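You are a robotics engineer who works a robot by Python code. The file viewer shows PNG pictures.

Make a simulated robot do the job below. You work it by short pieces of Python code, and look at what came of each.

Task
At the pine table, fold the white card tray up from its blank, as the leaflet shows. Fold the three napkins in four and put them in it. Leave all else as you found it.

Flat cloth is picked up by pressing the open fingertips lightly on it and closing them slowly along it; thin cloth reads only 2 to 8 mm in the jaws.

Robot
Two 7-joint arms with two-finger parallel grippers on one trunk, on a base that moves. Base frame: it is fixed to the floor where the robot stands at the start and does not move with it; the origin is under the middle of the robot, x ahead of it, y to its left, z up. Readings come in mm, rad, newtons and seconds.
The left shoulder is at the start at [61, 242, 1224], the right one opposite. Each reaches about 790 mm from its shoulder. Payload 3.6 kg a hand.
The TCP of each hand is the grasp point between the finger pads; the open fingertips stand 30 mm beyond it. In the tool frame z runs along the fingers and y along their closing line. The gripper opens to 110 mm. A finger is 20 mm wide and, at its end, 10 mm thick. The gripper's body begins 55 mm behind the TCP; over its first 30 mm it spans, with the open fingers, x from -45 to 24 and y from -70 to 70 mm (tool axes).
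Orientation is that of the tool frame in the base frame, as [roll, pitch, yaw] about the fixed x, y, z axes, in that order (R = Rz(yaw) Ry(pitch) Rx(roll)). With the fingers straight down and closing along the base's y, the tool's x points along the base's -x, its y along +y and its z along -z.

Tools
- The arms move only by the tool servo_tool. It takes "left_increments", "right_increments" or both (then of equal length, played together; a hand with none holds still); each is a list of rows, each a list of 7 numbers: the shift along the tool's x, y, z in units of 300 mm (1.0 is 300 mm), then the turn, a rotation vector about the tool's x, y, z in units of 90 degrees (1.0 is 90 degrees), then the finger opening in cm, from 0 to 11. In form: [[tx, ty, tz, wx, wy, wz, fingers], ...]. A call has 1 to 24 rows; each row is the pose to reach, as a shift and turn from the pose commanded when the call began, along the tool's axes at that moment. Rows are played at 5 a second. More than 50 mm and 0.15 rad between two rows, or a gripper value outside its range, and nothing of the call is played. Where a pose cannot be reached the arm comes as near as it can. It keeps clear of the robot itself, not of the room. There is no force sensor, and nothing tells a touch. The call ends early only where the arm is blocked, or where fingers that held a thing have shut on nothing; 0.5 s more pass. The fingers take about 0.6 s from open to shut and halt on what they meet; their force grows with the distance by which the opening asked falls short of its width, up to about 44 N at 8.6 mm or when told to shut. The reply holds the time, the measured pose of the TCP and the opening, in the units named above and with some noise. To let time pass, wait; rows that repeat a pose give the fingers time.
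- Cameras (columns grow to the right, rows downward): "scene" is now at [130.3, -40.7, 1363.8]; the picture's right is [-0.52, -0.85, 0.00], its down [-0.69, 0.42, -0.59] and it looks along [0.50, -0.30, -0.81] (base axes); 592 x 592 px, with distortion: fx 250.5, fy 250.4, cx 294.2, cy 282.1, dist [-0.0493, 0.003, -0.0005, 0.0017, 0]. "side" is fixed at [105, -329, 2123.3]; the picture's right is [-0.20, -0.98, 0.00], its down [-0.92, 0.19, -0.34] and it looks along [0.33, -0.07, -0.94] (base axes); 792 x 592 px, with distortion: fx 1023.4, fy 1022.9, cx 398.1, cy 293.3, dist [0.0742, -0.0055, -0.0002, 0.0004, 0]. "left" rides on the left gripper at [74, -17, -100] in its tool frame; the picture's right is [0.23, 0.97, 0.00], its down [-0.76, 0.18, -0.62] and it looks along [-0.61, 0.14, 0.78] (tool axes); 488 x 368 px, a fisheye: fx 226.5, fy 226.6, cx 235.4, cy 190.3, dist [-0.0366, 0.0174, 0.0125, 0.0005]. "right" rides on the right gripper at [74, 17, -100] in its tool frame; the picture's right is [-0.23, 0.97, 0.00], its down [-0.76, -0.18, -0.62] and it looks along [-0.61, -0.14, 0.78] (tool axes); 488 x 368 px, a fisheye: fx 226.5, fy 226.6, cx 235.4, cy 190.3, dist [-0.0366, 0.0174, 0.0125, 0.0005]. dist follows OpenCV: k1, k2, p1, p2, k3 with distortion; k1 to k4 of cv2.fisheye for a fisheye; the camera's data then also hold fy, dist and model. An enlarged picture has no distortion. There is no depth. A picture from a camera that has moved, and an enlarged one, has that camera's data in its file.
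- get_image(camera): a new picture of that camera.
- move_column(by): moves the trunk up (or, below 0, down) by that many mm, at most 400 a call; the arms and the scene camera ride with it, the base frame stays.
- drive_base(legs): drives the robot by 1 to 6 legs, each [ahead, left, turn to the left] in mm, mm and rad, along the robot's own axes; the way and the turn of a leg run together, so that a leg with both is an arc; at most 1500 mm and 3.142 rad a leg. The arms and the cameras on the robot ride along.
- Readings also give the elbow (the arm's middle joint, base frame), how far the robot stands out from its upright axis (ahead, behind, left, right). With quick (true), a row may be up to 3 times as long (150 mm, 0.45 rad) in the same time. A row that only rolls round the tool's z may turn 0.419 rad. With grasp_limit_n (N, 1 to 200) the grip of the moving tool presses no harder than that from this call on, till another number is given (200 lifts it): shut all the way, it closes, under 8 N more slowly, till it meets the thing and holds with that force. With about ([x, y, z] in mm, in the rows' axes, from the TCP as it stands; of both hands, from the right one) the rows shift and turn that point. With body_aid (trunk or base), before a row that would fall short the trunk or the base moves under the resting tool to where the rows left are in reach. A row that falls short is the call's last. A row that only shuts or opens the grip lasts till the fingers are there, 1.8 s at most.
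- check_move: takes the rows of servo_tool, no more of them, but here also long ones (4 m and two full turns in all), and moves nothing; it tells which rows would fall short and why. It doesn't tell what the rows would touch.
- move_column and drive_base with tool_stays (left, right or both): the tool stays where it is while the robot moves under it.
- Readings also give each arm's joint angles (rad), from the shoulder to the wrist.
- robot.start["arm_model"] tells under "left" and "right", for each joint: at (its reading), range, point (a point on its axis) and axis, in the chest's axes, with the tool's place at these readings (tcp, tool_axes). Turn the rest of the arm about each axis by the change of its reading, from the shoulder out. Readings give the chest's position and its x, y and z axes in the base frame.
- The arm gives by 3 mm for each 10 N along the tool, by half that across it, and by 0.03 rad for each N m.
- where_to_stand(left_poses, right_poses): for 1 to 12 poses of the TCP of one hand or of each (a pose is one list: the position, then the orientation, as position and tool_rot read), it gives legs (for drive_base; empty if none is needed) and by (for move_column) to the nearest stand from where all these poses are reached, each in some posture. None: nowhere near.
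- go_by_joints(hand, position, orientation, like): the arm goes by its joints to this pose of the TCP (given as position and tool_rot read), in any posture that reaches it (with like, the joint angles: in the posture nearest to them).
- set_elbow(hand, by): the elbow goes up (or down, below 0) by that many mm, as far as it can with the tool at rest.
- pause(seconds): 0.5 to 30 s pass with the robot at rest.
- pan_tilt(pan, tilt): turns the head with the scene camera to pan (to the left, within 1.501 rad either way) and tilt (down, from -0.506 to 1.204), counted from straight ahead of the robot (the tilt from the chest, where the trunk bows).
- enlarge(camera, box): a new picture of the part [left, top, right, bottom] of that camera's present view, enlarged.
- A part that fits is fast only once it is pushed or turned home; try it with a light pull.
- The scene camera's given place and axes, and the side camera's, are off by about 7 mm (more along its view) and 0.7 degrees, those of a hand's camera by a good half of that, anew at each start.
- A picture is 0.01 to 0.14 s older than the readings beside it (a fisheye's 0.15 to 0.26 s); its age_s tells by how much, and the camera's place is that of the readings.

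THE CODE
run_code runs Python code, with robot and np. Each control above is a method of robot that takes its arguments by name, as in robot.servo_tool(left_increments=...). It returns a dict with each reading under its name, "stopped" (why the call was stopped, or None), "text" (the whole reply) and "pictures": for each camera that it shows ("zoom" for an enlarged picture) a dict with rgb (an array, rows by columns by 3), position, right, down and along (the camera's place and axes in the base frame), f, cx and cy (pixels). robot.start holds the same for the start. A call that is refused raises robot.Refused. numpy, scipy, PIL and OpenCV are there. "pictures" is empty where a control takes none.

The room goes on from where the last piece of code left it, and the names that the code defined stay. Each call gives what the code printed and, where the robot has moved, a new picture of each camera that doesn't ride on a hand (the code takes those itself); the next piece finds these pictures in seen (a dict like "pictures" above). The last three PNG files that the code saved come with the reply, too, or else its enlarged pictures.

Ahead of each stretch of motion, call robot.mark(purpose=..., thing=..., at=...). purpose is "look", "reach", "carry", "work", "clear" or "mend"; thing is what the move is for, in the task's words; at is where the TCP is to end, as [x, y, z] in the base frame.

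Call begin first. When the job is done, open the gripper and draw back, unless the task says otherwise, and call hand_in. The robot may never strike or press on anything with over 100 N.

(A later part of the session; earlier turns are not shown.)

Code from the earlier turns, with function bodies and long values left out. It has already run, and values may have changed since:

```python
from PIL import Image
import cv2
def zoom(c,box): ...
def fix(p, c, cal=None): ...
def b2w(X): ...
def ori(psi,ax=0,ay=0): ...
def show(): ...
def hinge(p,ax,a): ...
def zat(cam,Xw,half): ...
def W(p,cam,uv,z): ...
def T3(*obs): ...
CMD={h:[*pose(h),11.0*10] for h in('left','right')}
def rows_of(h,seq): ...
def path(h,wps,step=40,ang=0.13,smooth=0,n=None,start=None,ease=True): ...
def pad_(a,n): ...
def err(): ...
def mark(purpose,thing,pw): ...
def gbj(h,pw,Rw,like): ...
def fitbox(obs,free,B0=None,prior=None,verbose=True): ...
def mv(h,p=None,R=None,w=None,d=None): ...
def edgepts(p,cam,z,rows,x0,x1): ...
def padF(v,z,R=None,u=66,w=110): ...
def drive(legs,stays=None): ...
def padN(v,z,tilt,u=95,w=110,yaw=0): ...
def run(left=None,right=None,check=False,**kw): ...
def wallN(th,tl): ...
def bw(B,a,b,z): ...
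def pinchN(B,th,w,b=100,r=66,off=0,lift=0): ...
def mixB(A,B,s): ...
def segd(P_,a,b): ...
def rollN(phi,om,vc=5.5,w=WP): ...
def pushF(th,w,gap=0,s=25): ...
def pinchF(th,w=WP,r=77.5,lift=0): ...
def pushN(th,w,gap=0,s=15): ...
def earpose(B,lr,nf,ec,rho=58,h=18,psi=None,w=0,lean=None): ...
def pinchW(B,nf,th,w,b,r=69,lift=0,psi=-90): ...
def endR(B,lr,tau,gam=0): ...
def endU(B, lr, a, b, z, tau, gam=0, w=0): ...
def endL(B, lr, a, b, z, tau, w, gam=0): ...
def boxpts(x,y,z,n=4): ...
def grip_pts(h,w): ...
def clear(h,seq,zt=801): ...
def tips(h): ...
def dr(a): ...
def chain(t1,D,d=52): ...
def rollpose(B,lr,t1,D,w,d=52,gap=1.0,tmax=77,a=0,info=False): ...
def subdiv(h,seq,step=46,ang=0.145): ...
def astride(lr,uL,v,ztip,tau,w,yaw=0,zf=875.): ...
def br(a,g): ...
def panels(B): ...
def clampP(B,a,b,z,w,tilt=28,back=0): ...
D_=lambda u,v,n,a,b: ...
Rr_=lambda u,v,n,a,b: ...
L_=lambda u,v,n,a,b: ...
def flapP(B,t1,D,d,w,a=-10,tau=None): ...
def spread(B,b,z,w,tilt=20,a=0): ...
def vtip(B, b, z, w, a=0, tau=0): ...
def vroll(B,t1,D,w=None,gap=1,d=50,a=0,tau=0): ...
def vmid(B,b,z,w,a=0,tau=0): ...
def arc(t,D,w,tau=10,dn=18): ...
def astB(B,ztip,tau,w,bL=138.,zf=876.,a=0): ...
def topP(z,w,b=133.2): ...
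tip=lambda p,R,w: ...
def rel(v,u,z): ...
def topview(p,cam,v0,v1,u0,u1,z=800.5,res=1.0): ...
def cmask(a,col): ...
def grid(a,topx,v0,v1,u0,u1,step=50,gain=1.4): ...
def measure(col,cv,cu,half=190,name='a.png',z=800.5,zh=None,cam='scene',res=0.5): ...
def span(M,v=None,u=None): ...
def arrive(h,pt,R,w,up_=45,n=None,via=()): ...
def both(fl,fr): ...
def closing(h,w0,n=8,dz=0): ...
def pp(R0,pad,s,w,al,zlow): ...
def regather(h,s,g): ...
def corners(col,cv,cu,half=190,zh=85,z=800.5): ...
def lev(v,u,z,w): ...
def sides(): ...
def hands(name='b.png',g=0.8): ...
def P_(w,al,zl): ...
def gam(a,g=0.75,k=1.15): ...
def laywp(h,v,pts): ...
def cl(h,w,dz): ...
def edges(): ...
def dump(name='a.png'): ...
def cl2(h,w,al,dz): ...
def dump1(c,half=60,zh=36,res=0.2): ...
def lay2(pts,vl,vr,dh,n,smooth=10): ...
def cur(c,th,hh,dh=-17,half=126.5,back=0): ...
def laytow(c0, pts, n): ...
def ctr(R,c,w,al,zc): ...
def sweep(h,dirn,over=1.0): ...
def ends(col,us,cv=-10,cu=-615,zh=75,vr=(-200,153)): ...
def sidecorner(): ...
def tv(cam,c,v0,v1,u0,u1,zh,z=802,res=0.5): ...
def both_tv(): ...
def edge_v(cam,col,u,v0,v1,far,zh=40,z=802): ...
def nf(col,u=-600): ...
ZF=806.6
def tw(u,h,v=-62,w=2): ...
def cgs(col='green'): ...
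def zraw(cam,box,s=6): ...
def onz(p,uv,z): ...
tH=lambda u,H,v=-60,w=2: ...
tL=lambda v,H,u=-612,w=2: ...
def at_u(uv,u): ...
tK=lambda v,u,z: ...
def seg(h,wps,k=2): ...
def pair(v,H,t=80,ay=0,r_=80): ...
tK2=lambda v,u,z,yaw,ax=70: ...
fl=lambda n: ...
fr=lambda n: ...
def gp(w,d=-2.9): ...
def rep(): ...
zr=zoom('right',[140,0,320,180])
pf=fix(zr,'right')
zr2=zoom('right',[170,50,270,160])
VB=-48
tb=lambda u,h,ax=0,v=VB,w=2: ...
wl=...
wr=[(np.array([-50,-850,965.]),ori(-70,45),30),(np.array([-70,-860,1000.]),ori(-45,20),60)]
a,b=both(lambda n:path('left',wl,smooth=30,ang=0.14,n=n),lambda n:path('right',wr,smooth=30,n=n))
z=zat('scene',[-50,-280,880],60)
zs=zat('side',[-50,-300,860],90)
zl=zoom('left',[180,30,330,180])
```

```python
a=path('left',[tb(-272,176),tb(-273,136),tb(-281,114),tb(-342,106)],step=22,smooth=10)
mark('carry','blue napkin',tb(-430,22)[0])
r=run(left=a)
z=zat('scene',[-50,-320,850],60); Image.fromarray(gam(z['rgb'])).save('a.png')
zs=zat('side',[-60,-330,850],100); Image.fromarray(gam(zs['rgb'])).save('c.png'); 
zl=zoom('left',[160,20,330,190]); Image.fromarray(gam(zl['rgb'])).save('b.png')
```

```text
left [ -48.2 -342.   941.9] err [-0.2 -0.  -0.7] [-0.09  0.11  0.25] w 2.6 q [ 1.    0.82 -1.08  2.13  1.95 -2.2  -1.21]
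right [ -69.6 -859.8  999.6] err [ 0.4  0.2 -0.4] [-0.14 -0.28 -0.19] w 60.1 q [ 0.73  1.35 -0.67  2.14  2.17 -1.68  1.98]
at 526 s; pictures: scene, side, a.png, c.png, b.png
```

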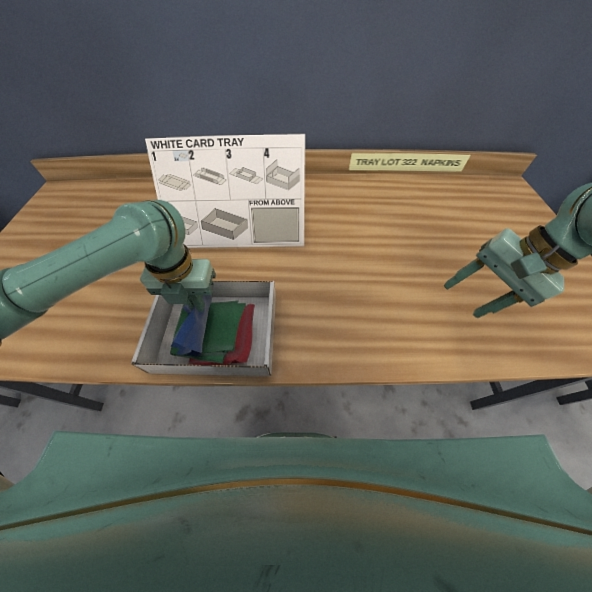

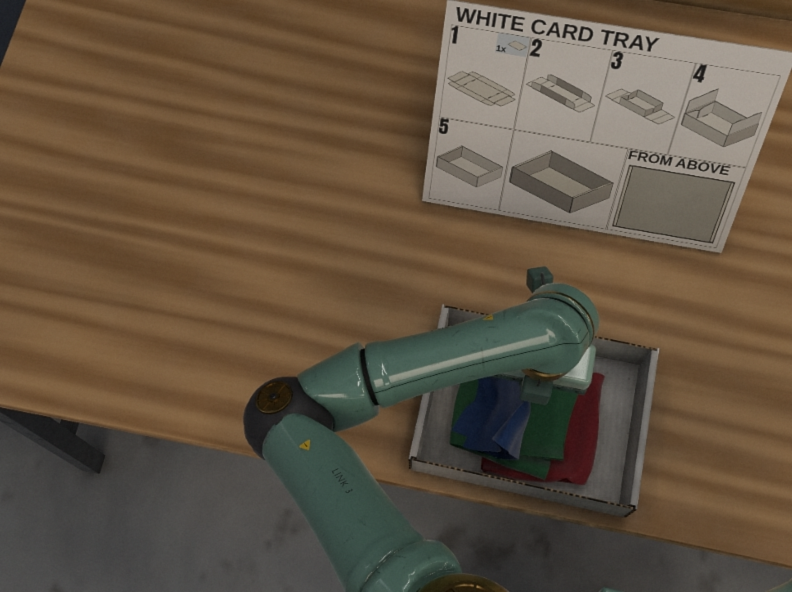

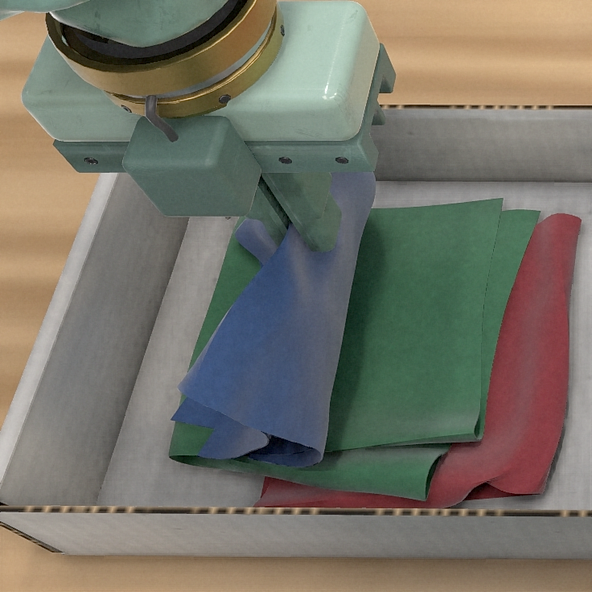

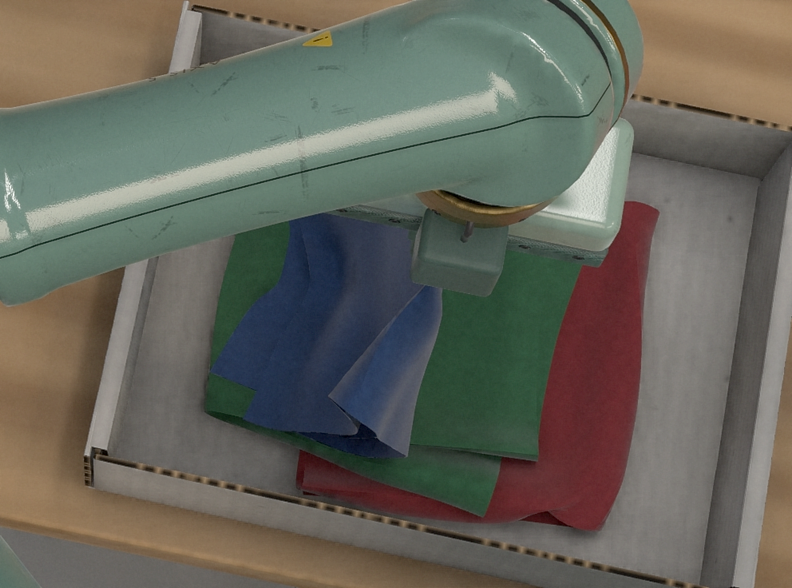

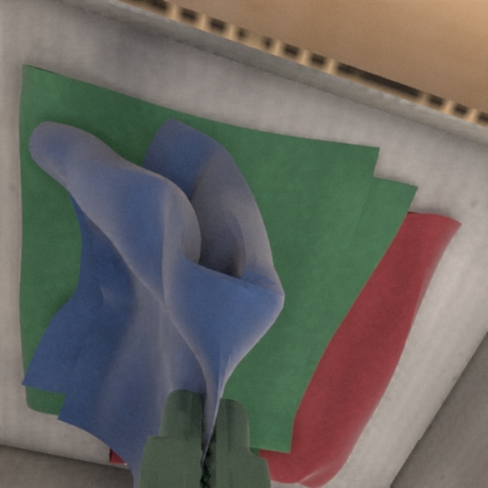

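```python
a=path('left',[tb(-370,88),tb(-412,42),tb(-425,22)],step=20,smooth=10)
r=run(left=a)
z=zat('scene',[-60,-360,830],60); Image.fromarray(gam(z['rgb'])).save('a.png')
zs=zat('side',[-60,-350,830],105); Image.fromarray(gam(zs['rgb'])).save('c.png'); 
hands()
```

```text
left [ -48.  -424.2  858.3] err [ 0.   0.8 -0.3] [-0.03  0.   -0.03] w 2.6 q [ 0.86  0.54 -1.16  1.93  1.63 -2.13 -1.22]
right [ -69.6 -859.7  999.7] err [ 0.4  0.3 -0.3] [-0.14 -0.28 -0.19] w 60.1 q [ 0.73  1.36 -0.67  2.14  2.17 -1.68  1.98]
at 528 s; pictures: scene, side, a.png, c.png, b.png
```

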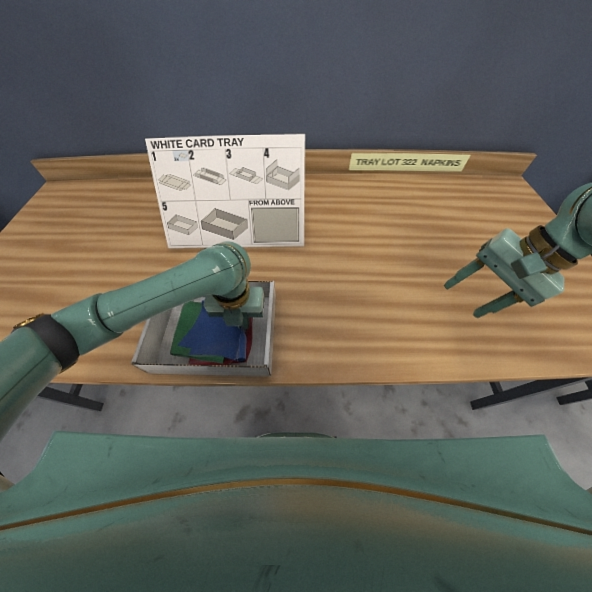

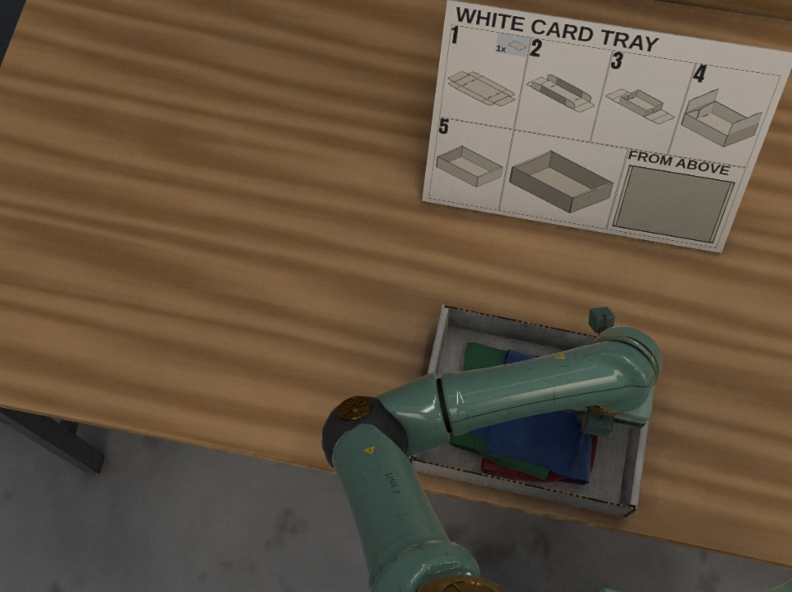

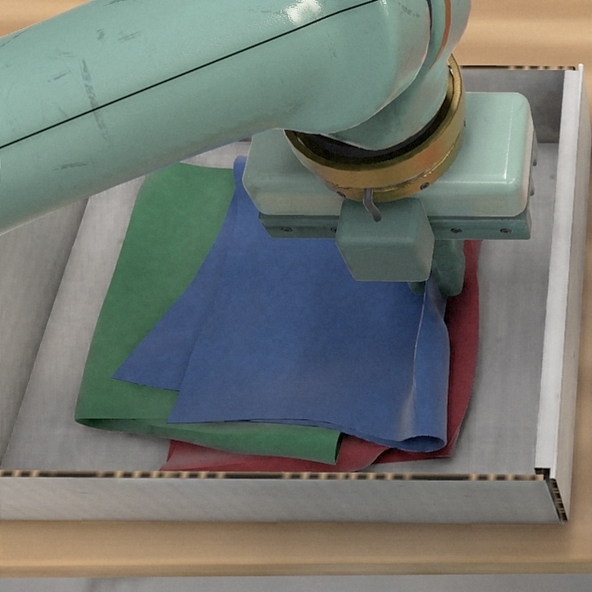

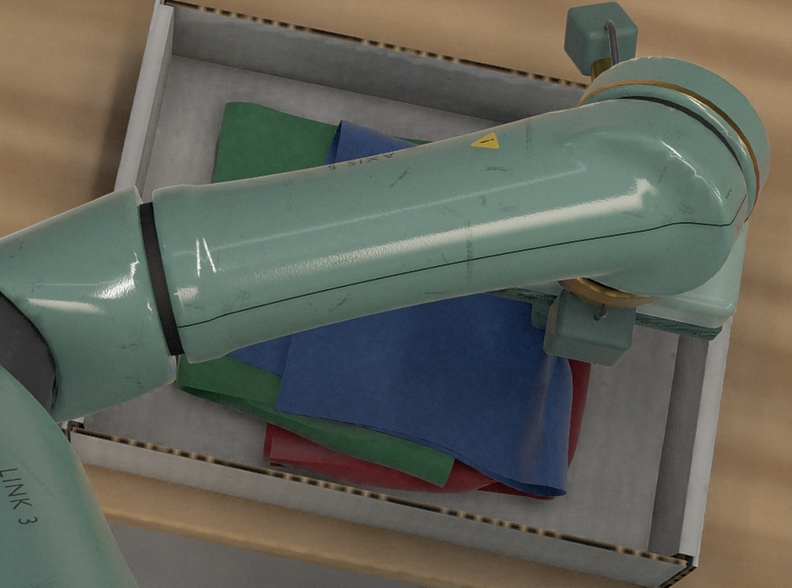

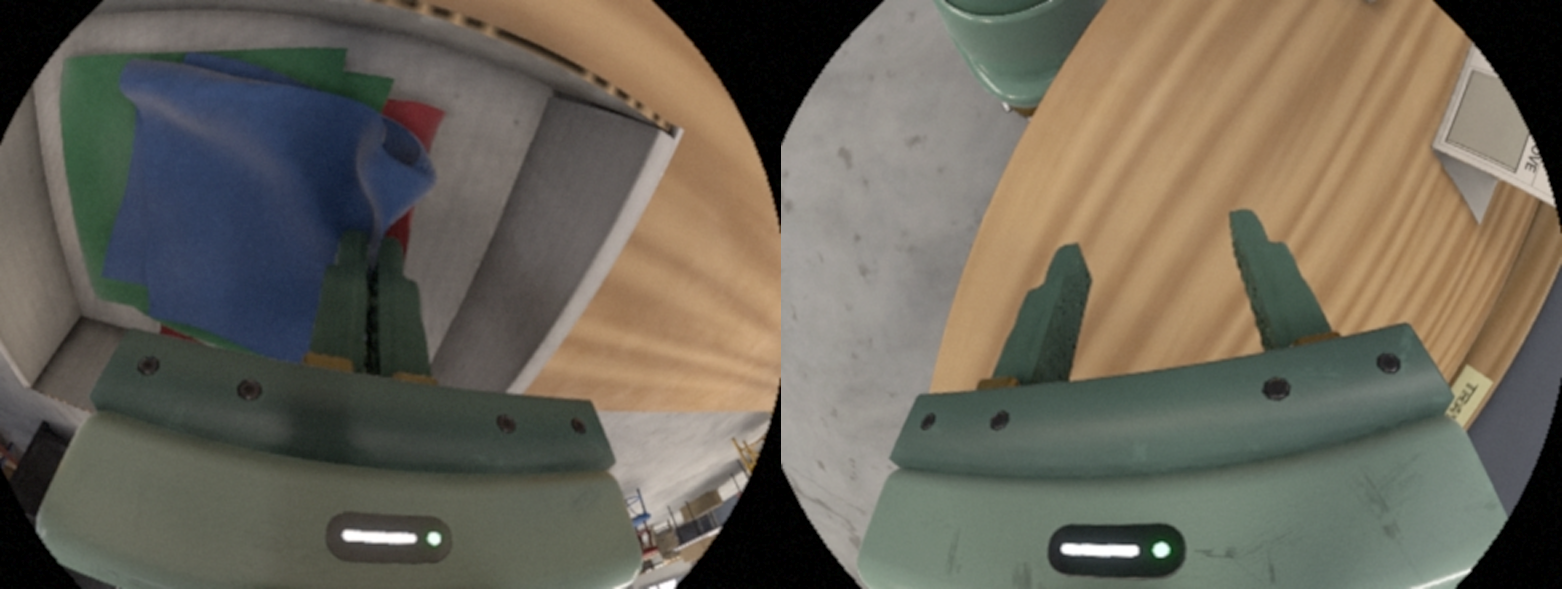

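```python
a=[tb(-426,17)]+[tb(-425-x,h,w=14) for x,h in ((6,18),(14,24),(23,19),(30,12),(33,7))]
mark('work','blue napkin',a[-1][0])
r=run(left=a)
a=path('left',[tb(-457,35,w=14),tb(-400,105,w=14,v=-60),tb(-290,130,w=14,v=-80)],smooth=20)
mark('clear','blue napkin',a[-1][0])
r=run(left=a)
z=zat('scene',[-60,-360,830],60); Image.fromarray(gam(z['rgb'])).save('a.png')
zs=zat('side',[-60,-350,830],105); Image.fromarray(gam(zs['rgb'])).save('c.png'); 
hands()
```

```text
left [ -47.9 -457.5  843.8] err [0.1 0.5 0.2] [-0.03  0.   -0.03] w 13.5 q [ 0.86  0.44 -1.2   1.84  1.57 -2.12 -1.21]
right [ -69.6 -859.7  999.7] err [ 0.4  0.3 -0.3] [-0.14 -0.28 -0.19] w 60.1 q [ 0.73  1.36 -0.67  2.14  2.17 -1.68  1.98]
left [ -80.  -289.4  967.1] err [0.  0.6 0.5] [-0.02 -0.11 -0.15] w 13.5 q [ 0.95  1.04 -0.97  2.28  2.02 -2.17 -1.27]
right [ -69.7 -859.7  999.6] err [ 0.3  0.3 -0.4] [-0.14 -0.28 -0.19] w 60.1 q [ 0.73  1.36 -0.67  2.14  2.17 -1.68  1.98]
at 532 s; pictures: scene, side, a.png, c.png, b.png
```

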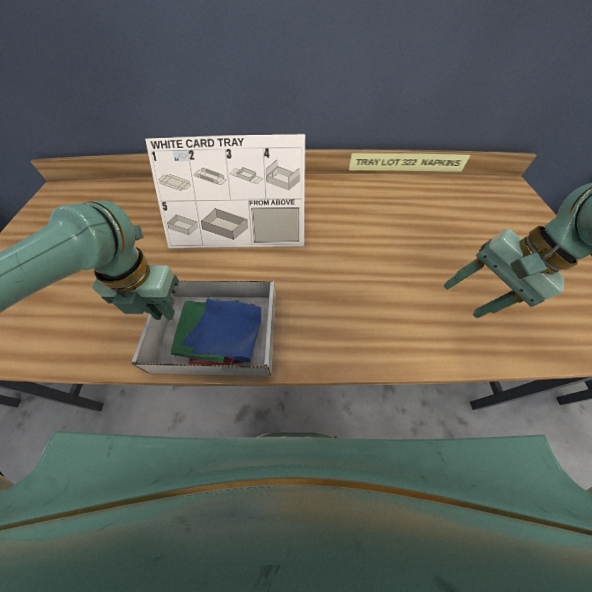

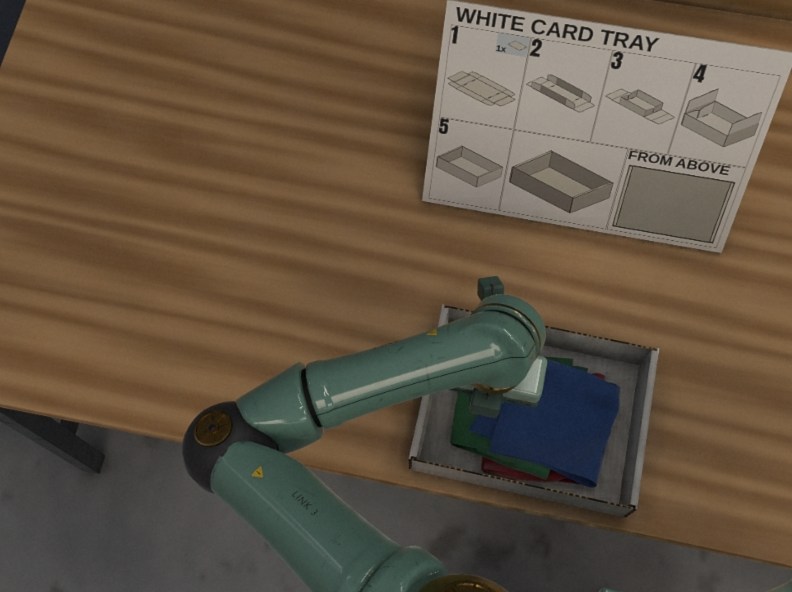

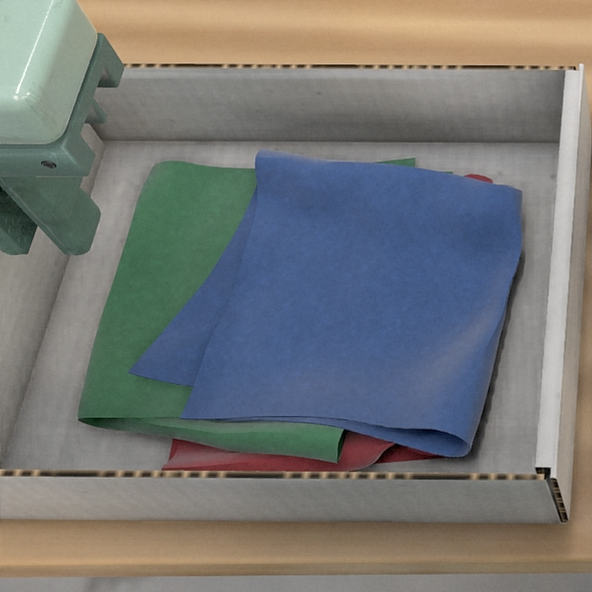

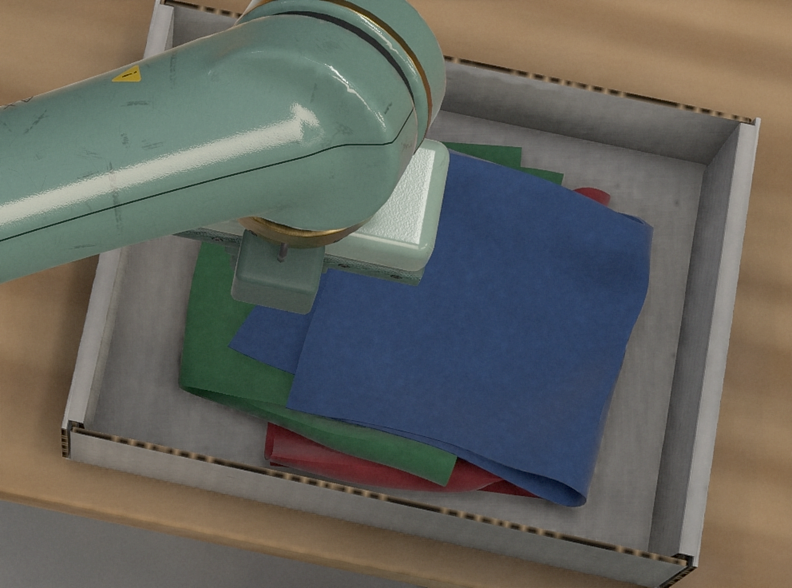

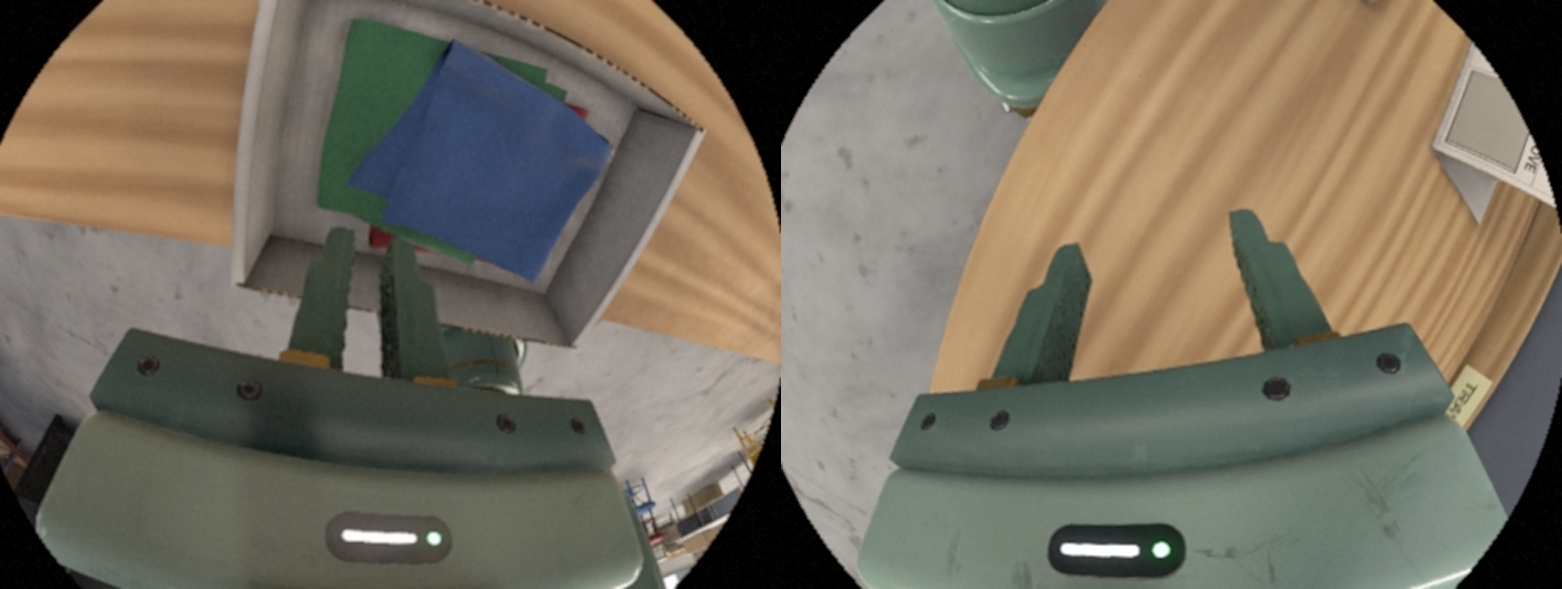

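```python
print('near low',T3((z,'scene',(130,373)),(zs,'side',(228,346))))
print('near up',T3((z,'scene',(183,418)),(zs,'side',(287,408))))
print('fold free end',T3((z,'scene',(470,448)),(zs,'side',(585,500))))
print('apex',T3((z,'scene',(521,192)),(zs,'side',(653,227))))
print('green apex',T3((z,'scene',(78,420)),(zs,'side',(179,386))))
Image.fromarray(tv('scene',(-60,-345),-170,50,-490,-215,60,z=816,res=0.35)).save('a.png')
z2=zat('scene',[-115,-340,818],26); Image.fromarray(gam(z2['rgb'])).save('b.png')
```

```text
near low (array([ -94.5, -277.8,  814.8]), [1.0, 1.0])
near up (array([-117.6, -309.6,  817.7]), [1.3, 1.3])
fold free end (array([-134.5, -447.1,  829.4]), [0.4, 0.4])
apex (array([  -2.5, -459.9,  827.9]), [0.1, 0.1])
green apex (array([-117.3, -259.2,  814.4]), [1.2, 1.2])
at 532 s; pictures: a.png, b.png
```

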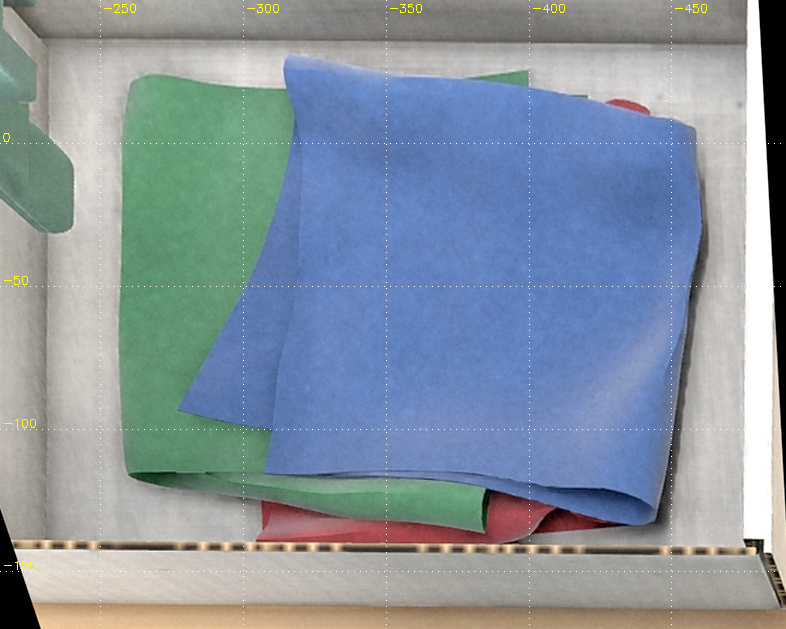

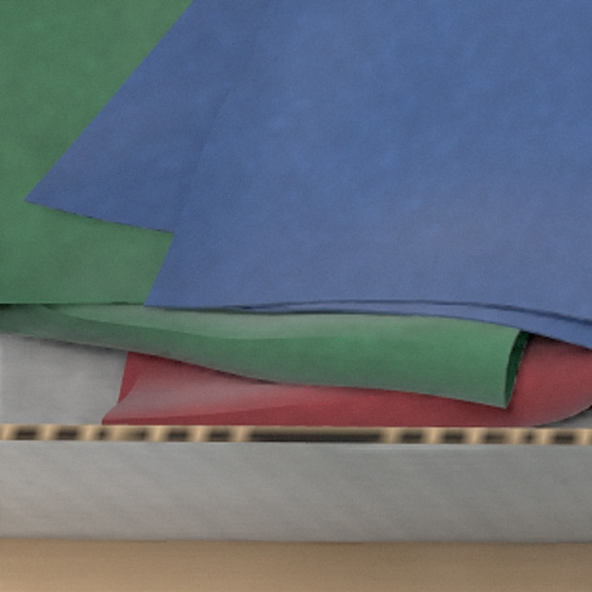

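```python
RN=ori(-213); yv=RN[:2,1]; print(yv)
drag=np.array([-86.,-290.6]); pin=drag-26*yv
def nud(s,al,zc): 
    w=16+s; return ctr(RN,pin+yv*(5+w/2),w,al,zc)
e=nud(0,1.2,816)
a=path('left',[(e[0]+[0,0,45],e[1],16),e],smooth=20,ang=0.14)+[nud(0,1.2,811),nud(0,1.2,808.3)]
mark('work','blue napkin',a[-1][0])
r=run(left=a,grasp_limit_n=200)
z=zat('scene',[-80,-310,820],40); Image.fromarray(gam(z['rgb'])).save('a.png'); hands()
```

```text
[-0.545 -0.839]
left [ -78.8 -278.6  839.6] err [-0.2  0.6  1.3] [ 0.07 -0.25 -0.26] w 16.5 q [ 0.53  0.93 -0.85  2.07  1.54 -1.91 -2.21]
right [ -69.8 -859.8  999.7] err [ 0.2  0.2 -0.3] [-0.14 -0.28 -0.19] w 60.1 q [ 0.73  1.36 -0.67  2.14  2.17 -1.68  1.98]
at 534 s; pictures: scene, side, a.png, b.png
```

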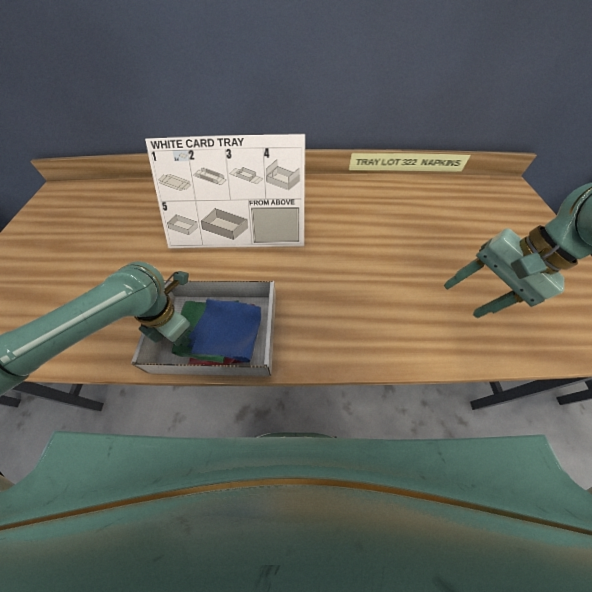

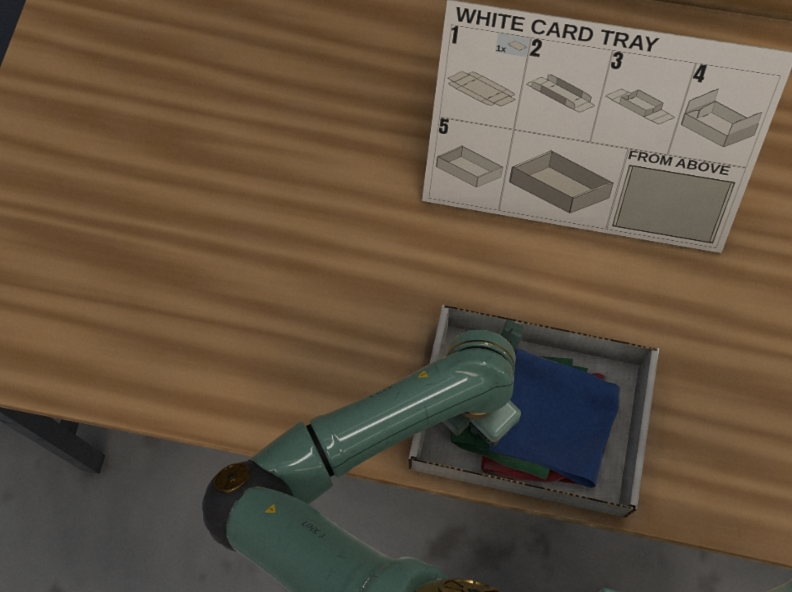

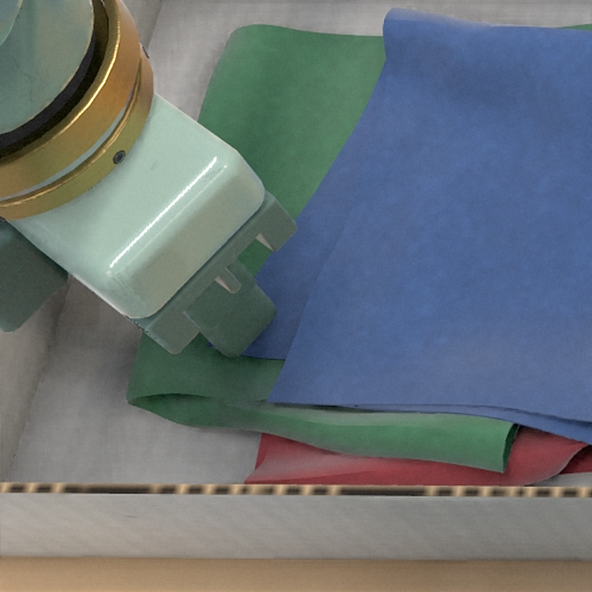

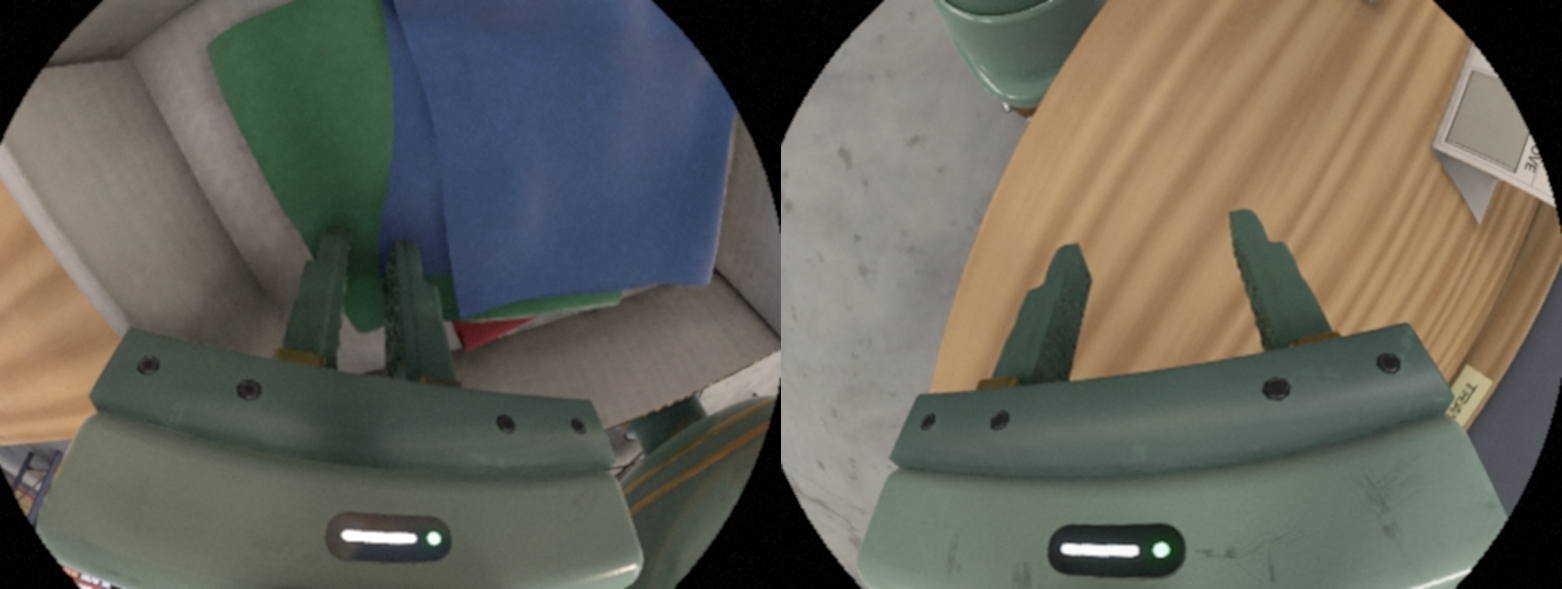

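```python
r=run(left=[nud(4,1.6,808.4),nud(8,2.0,808.5),nud(12,2.4,808.7)])
z=zat('scene',[-80,-330,820],50); Image.fromarray(gam(z['rgb'])).save('a.png'); hands()
```

```text
left [ -81.1 -283.1  839.3] err [0.4 0.6 0.6] [ 0.22 -0.01  0.02] w 28.1 q [ 0.53  0.93 -0.86  2.07  1.56 -1.91 -2.2 ]
right [ -69.7 -859.6  999.6] err [ 0.3  0.4 -0.4] [-0.14 -0.28 -0.19] w 60.1 q [ 0.73  1.36 -0.67  2.14  2.17 -1.68  1.98]
at 535 s; pictures: scene, side, a.png, b.png
```

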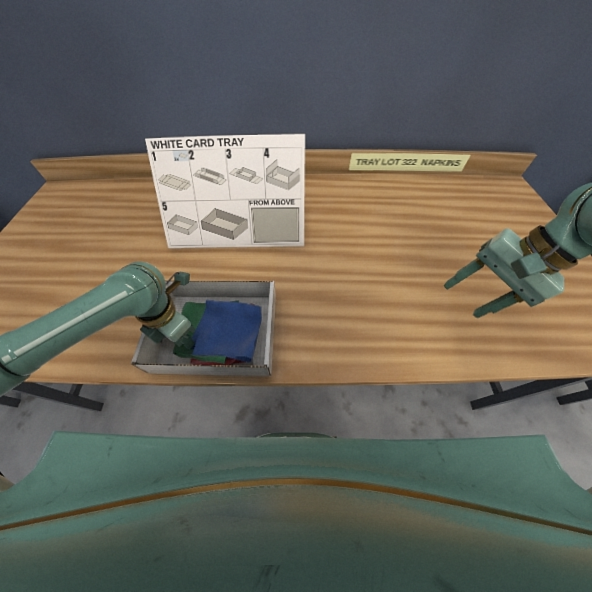

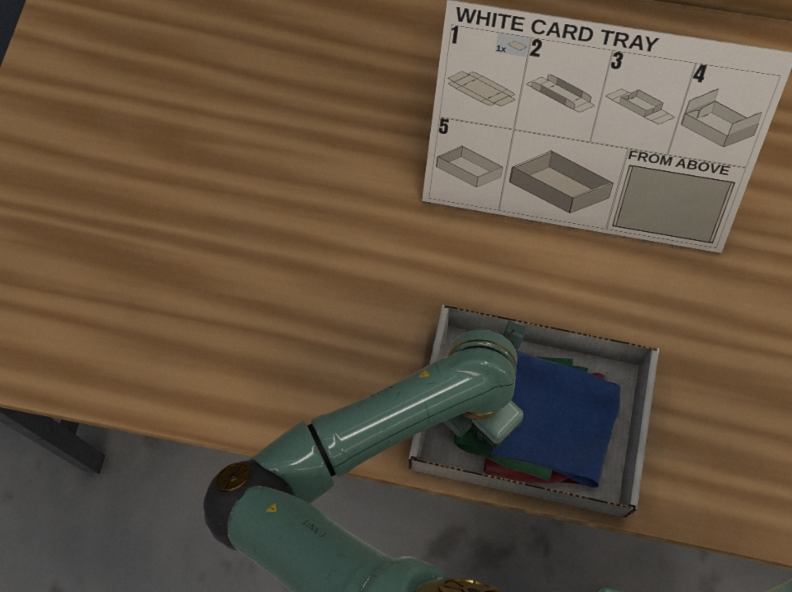

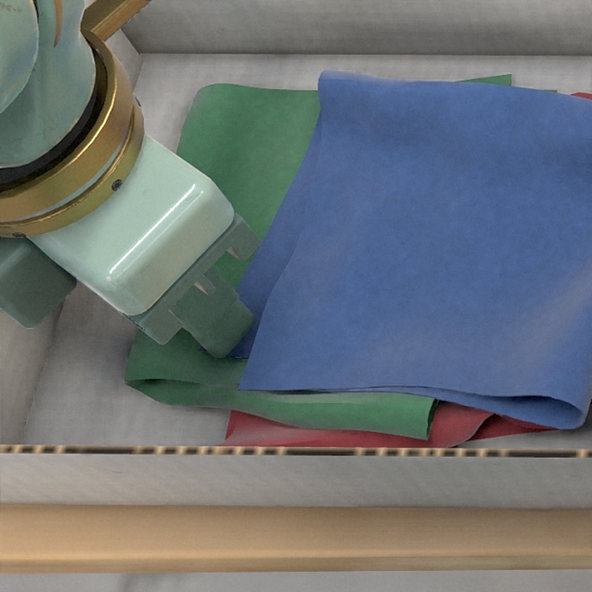

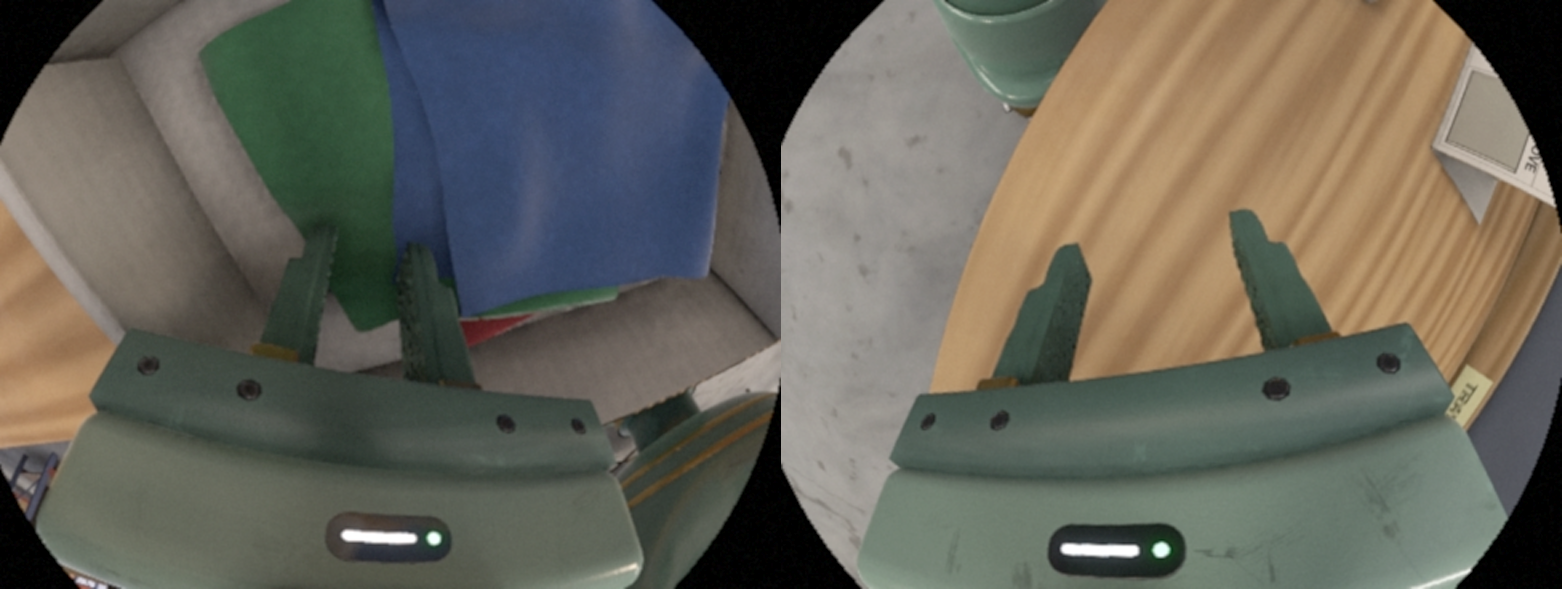

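```python
r=run(left=[nud(12,2.2,807.9),nud(16,2.2,808.0),nud(20,2.3,808.1),nud(24,2.4,808.2)])
hands('c.png')
pl=CMD['left'][0]
a=path('left',[(pl+[0,0,40],CMD['left'][1],40),(np.array([-85,-235,985.]),ori(-190),50)],smooth=20)
mark('clear','blue napkin',a[-1][0])
r=run(left=a)
z=zat('scene',[-60,-360,830],60); Image.fromarray(gam(z['rgb'])).save('a.png')
zs=zat('side',[-60,-350,830],105); Image.fromarray(gam(zs['rgb'])).save('b.png')
```

```text
left [ -84.4 -287.8  838.8] err [0.4 0.9 0.6] [ 0.05 -0.17  0.02] w 40.3 q [ 0.53  0.92 -0.86  2.08  1.55 -1.91 -2.19]
right [ -69.8 -859.6  999.7] err [ 0.2  0.4 -0.3] [-0.14 -0.28 -0.19] w 60.1 q [ 0.73  1.36 -0.67  2.14  2.17 -1.68  1.98]
left [ -85.1 -234.7  985. ] err [-0.1  0.3  0. ] [ 0.09 -0.02  0.23] w 50.5 q [ 0.87  1.22 -0.83  2.29  2.07 -2.11 -1.63]
right [ -69.6 -859.5  999.6] err [ 0.4  0.5 -0.4] [-0.14 -0.28 -0.19] w 60.1 q [ 0.73  1.36 -0.67  2.14  2.17 -1.68  1.98]
at 537 s; pictures: scene, side, c.png, a.png, b.png
```

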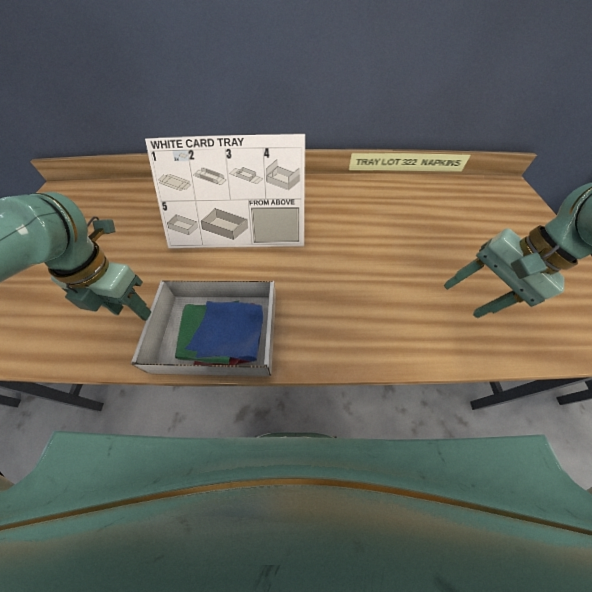

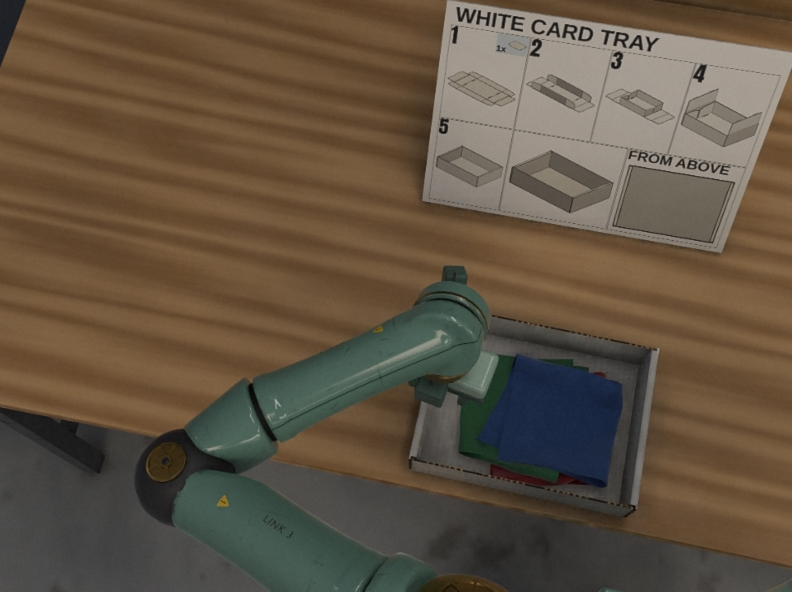

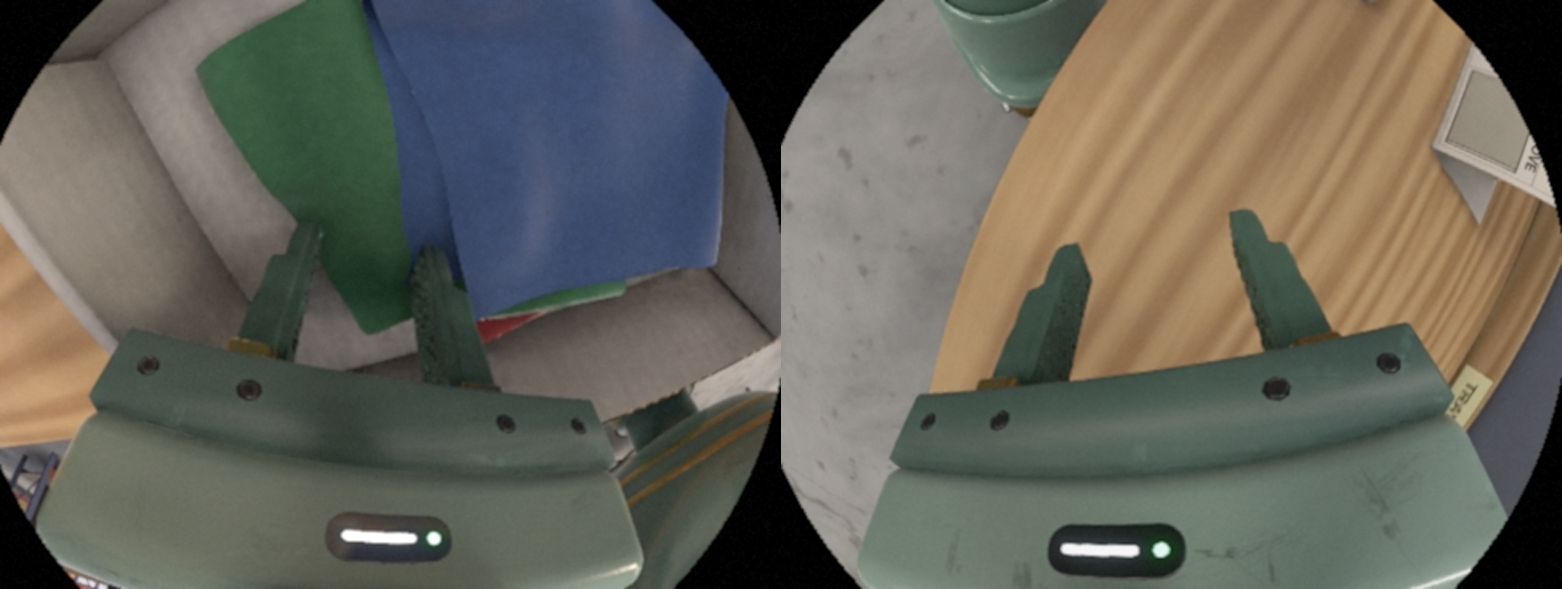

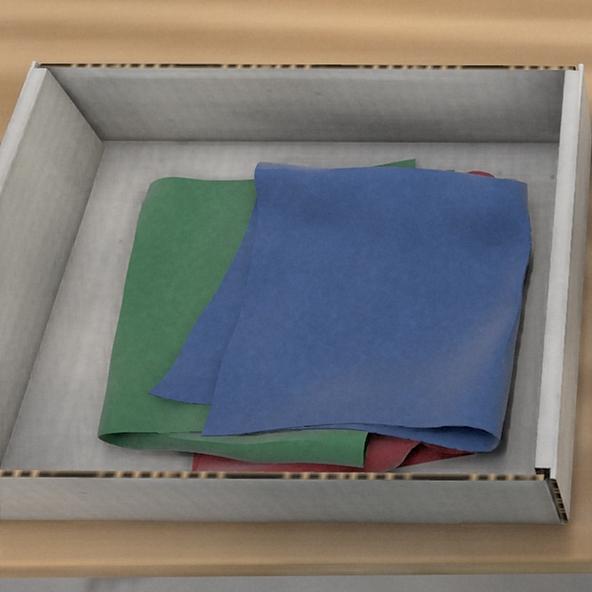

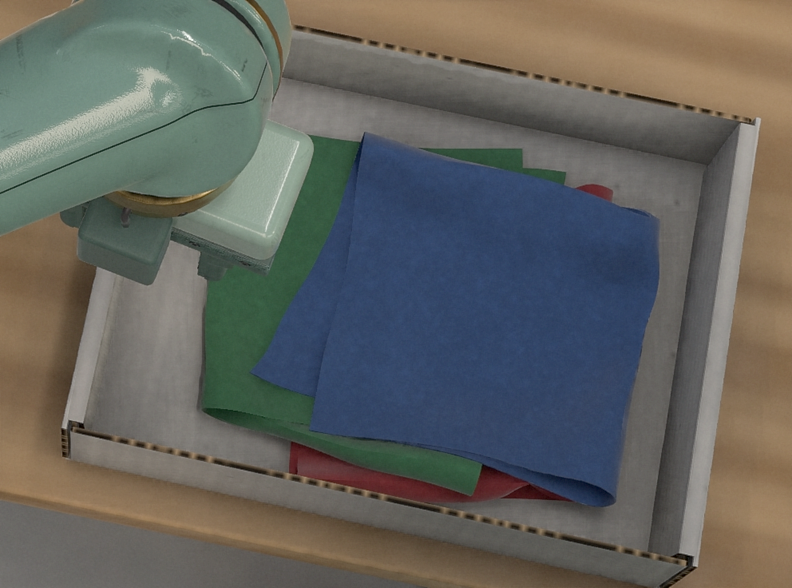

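```python
a=path('left',[(np.array([-100,-90,1030.]),ori(-170),70)],step=35)
mark('clear','tray',a[-1][0])
r=run(left=a); show()
z=zat('scene',[-60,-352,830],85); Image.fromarray(gam(z['rgb'])).save('a.png')
zs=zat('side',[-60,-352,830],115); Image.fromarray(gam(zs['rgb'])).save('b.png')
zl=zoom('side',[410,0,792,270]); Image.fromarray(gam(zl['rgb'])).save('c.png')
```

```text
left [-100.2  -89.1 1030.2] err [-0.2  0.9  0.2] [-0.04  0.11 -0.06] w 69.6 q [ 0.78  1.7  -0.74  2.1   2.16 -1.76 -1.98]
right [ -69.8 -859.6  999.7] err [ 0.2  0.4 -0.3] [-0.14 -0.28 -0.19] w 60.1 q [ 0.73  1.36 -0.67  2.14  2.17 -1.68  1.98]
left [-100.2  -89.1 1030.2] z [-0.002 -0.001 -1.   ] y [ 0.173 -0.985  0.   ] w 69.6 q [ 0.78  1.7  -0.74  2.1   2.16 -1.76 -1.98]
right [ -69.8 -859.6  999.7] z [ 0.006  0.34  -0.941] y [0.708 0.663 0.244] w 60.1 q [ 0.73  1.36 -0.67  2.14  2.17 -1.68  1.98]
robot [-438.2 -545.4    0. ] -0.005 t 538.9
at 539 s; pictures: scene, side, a.png, b.png, c.png
```

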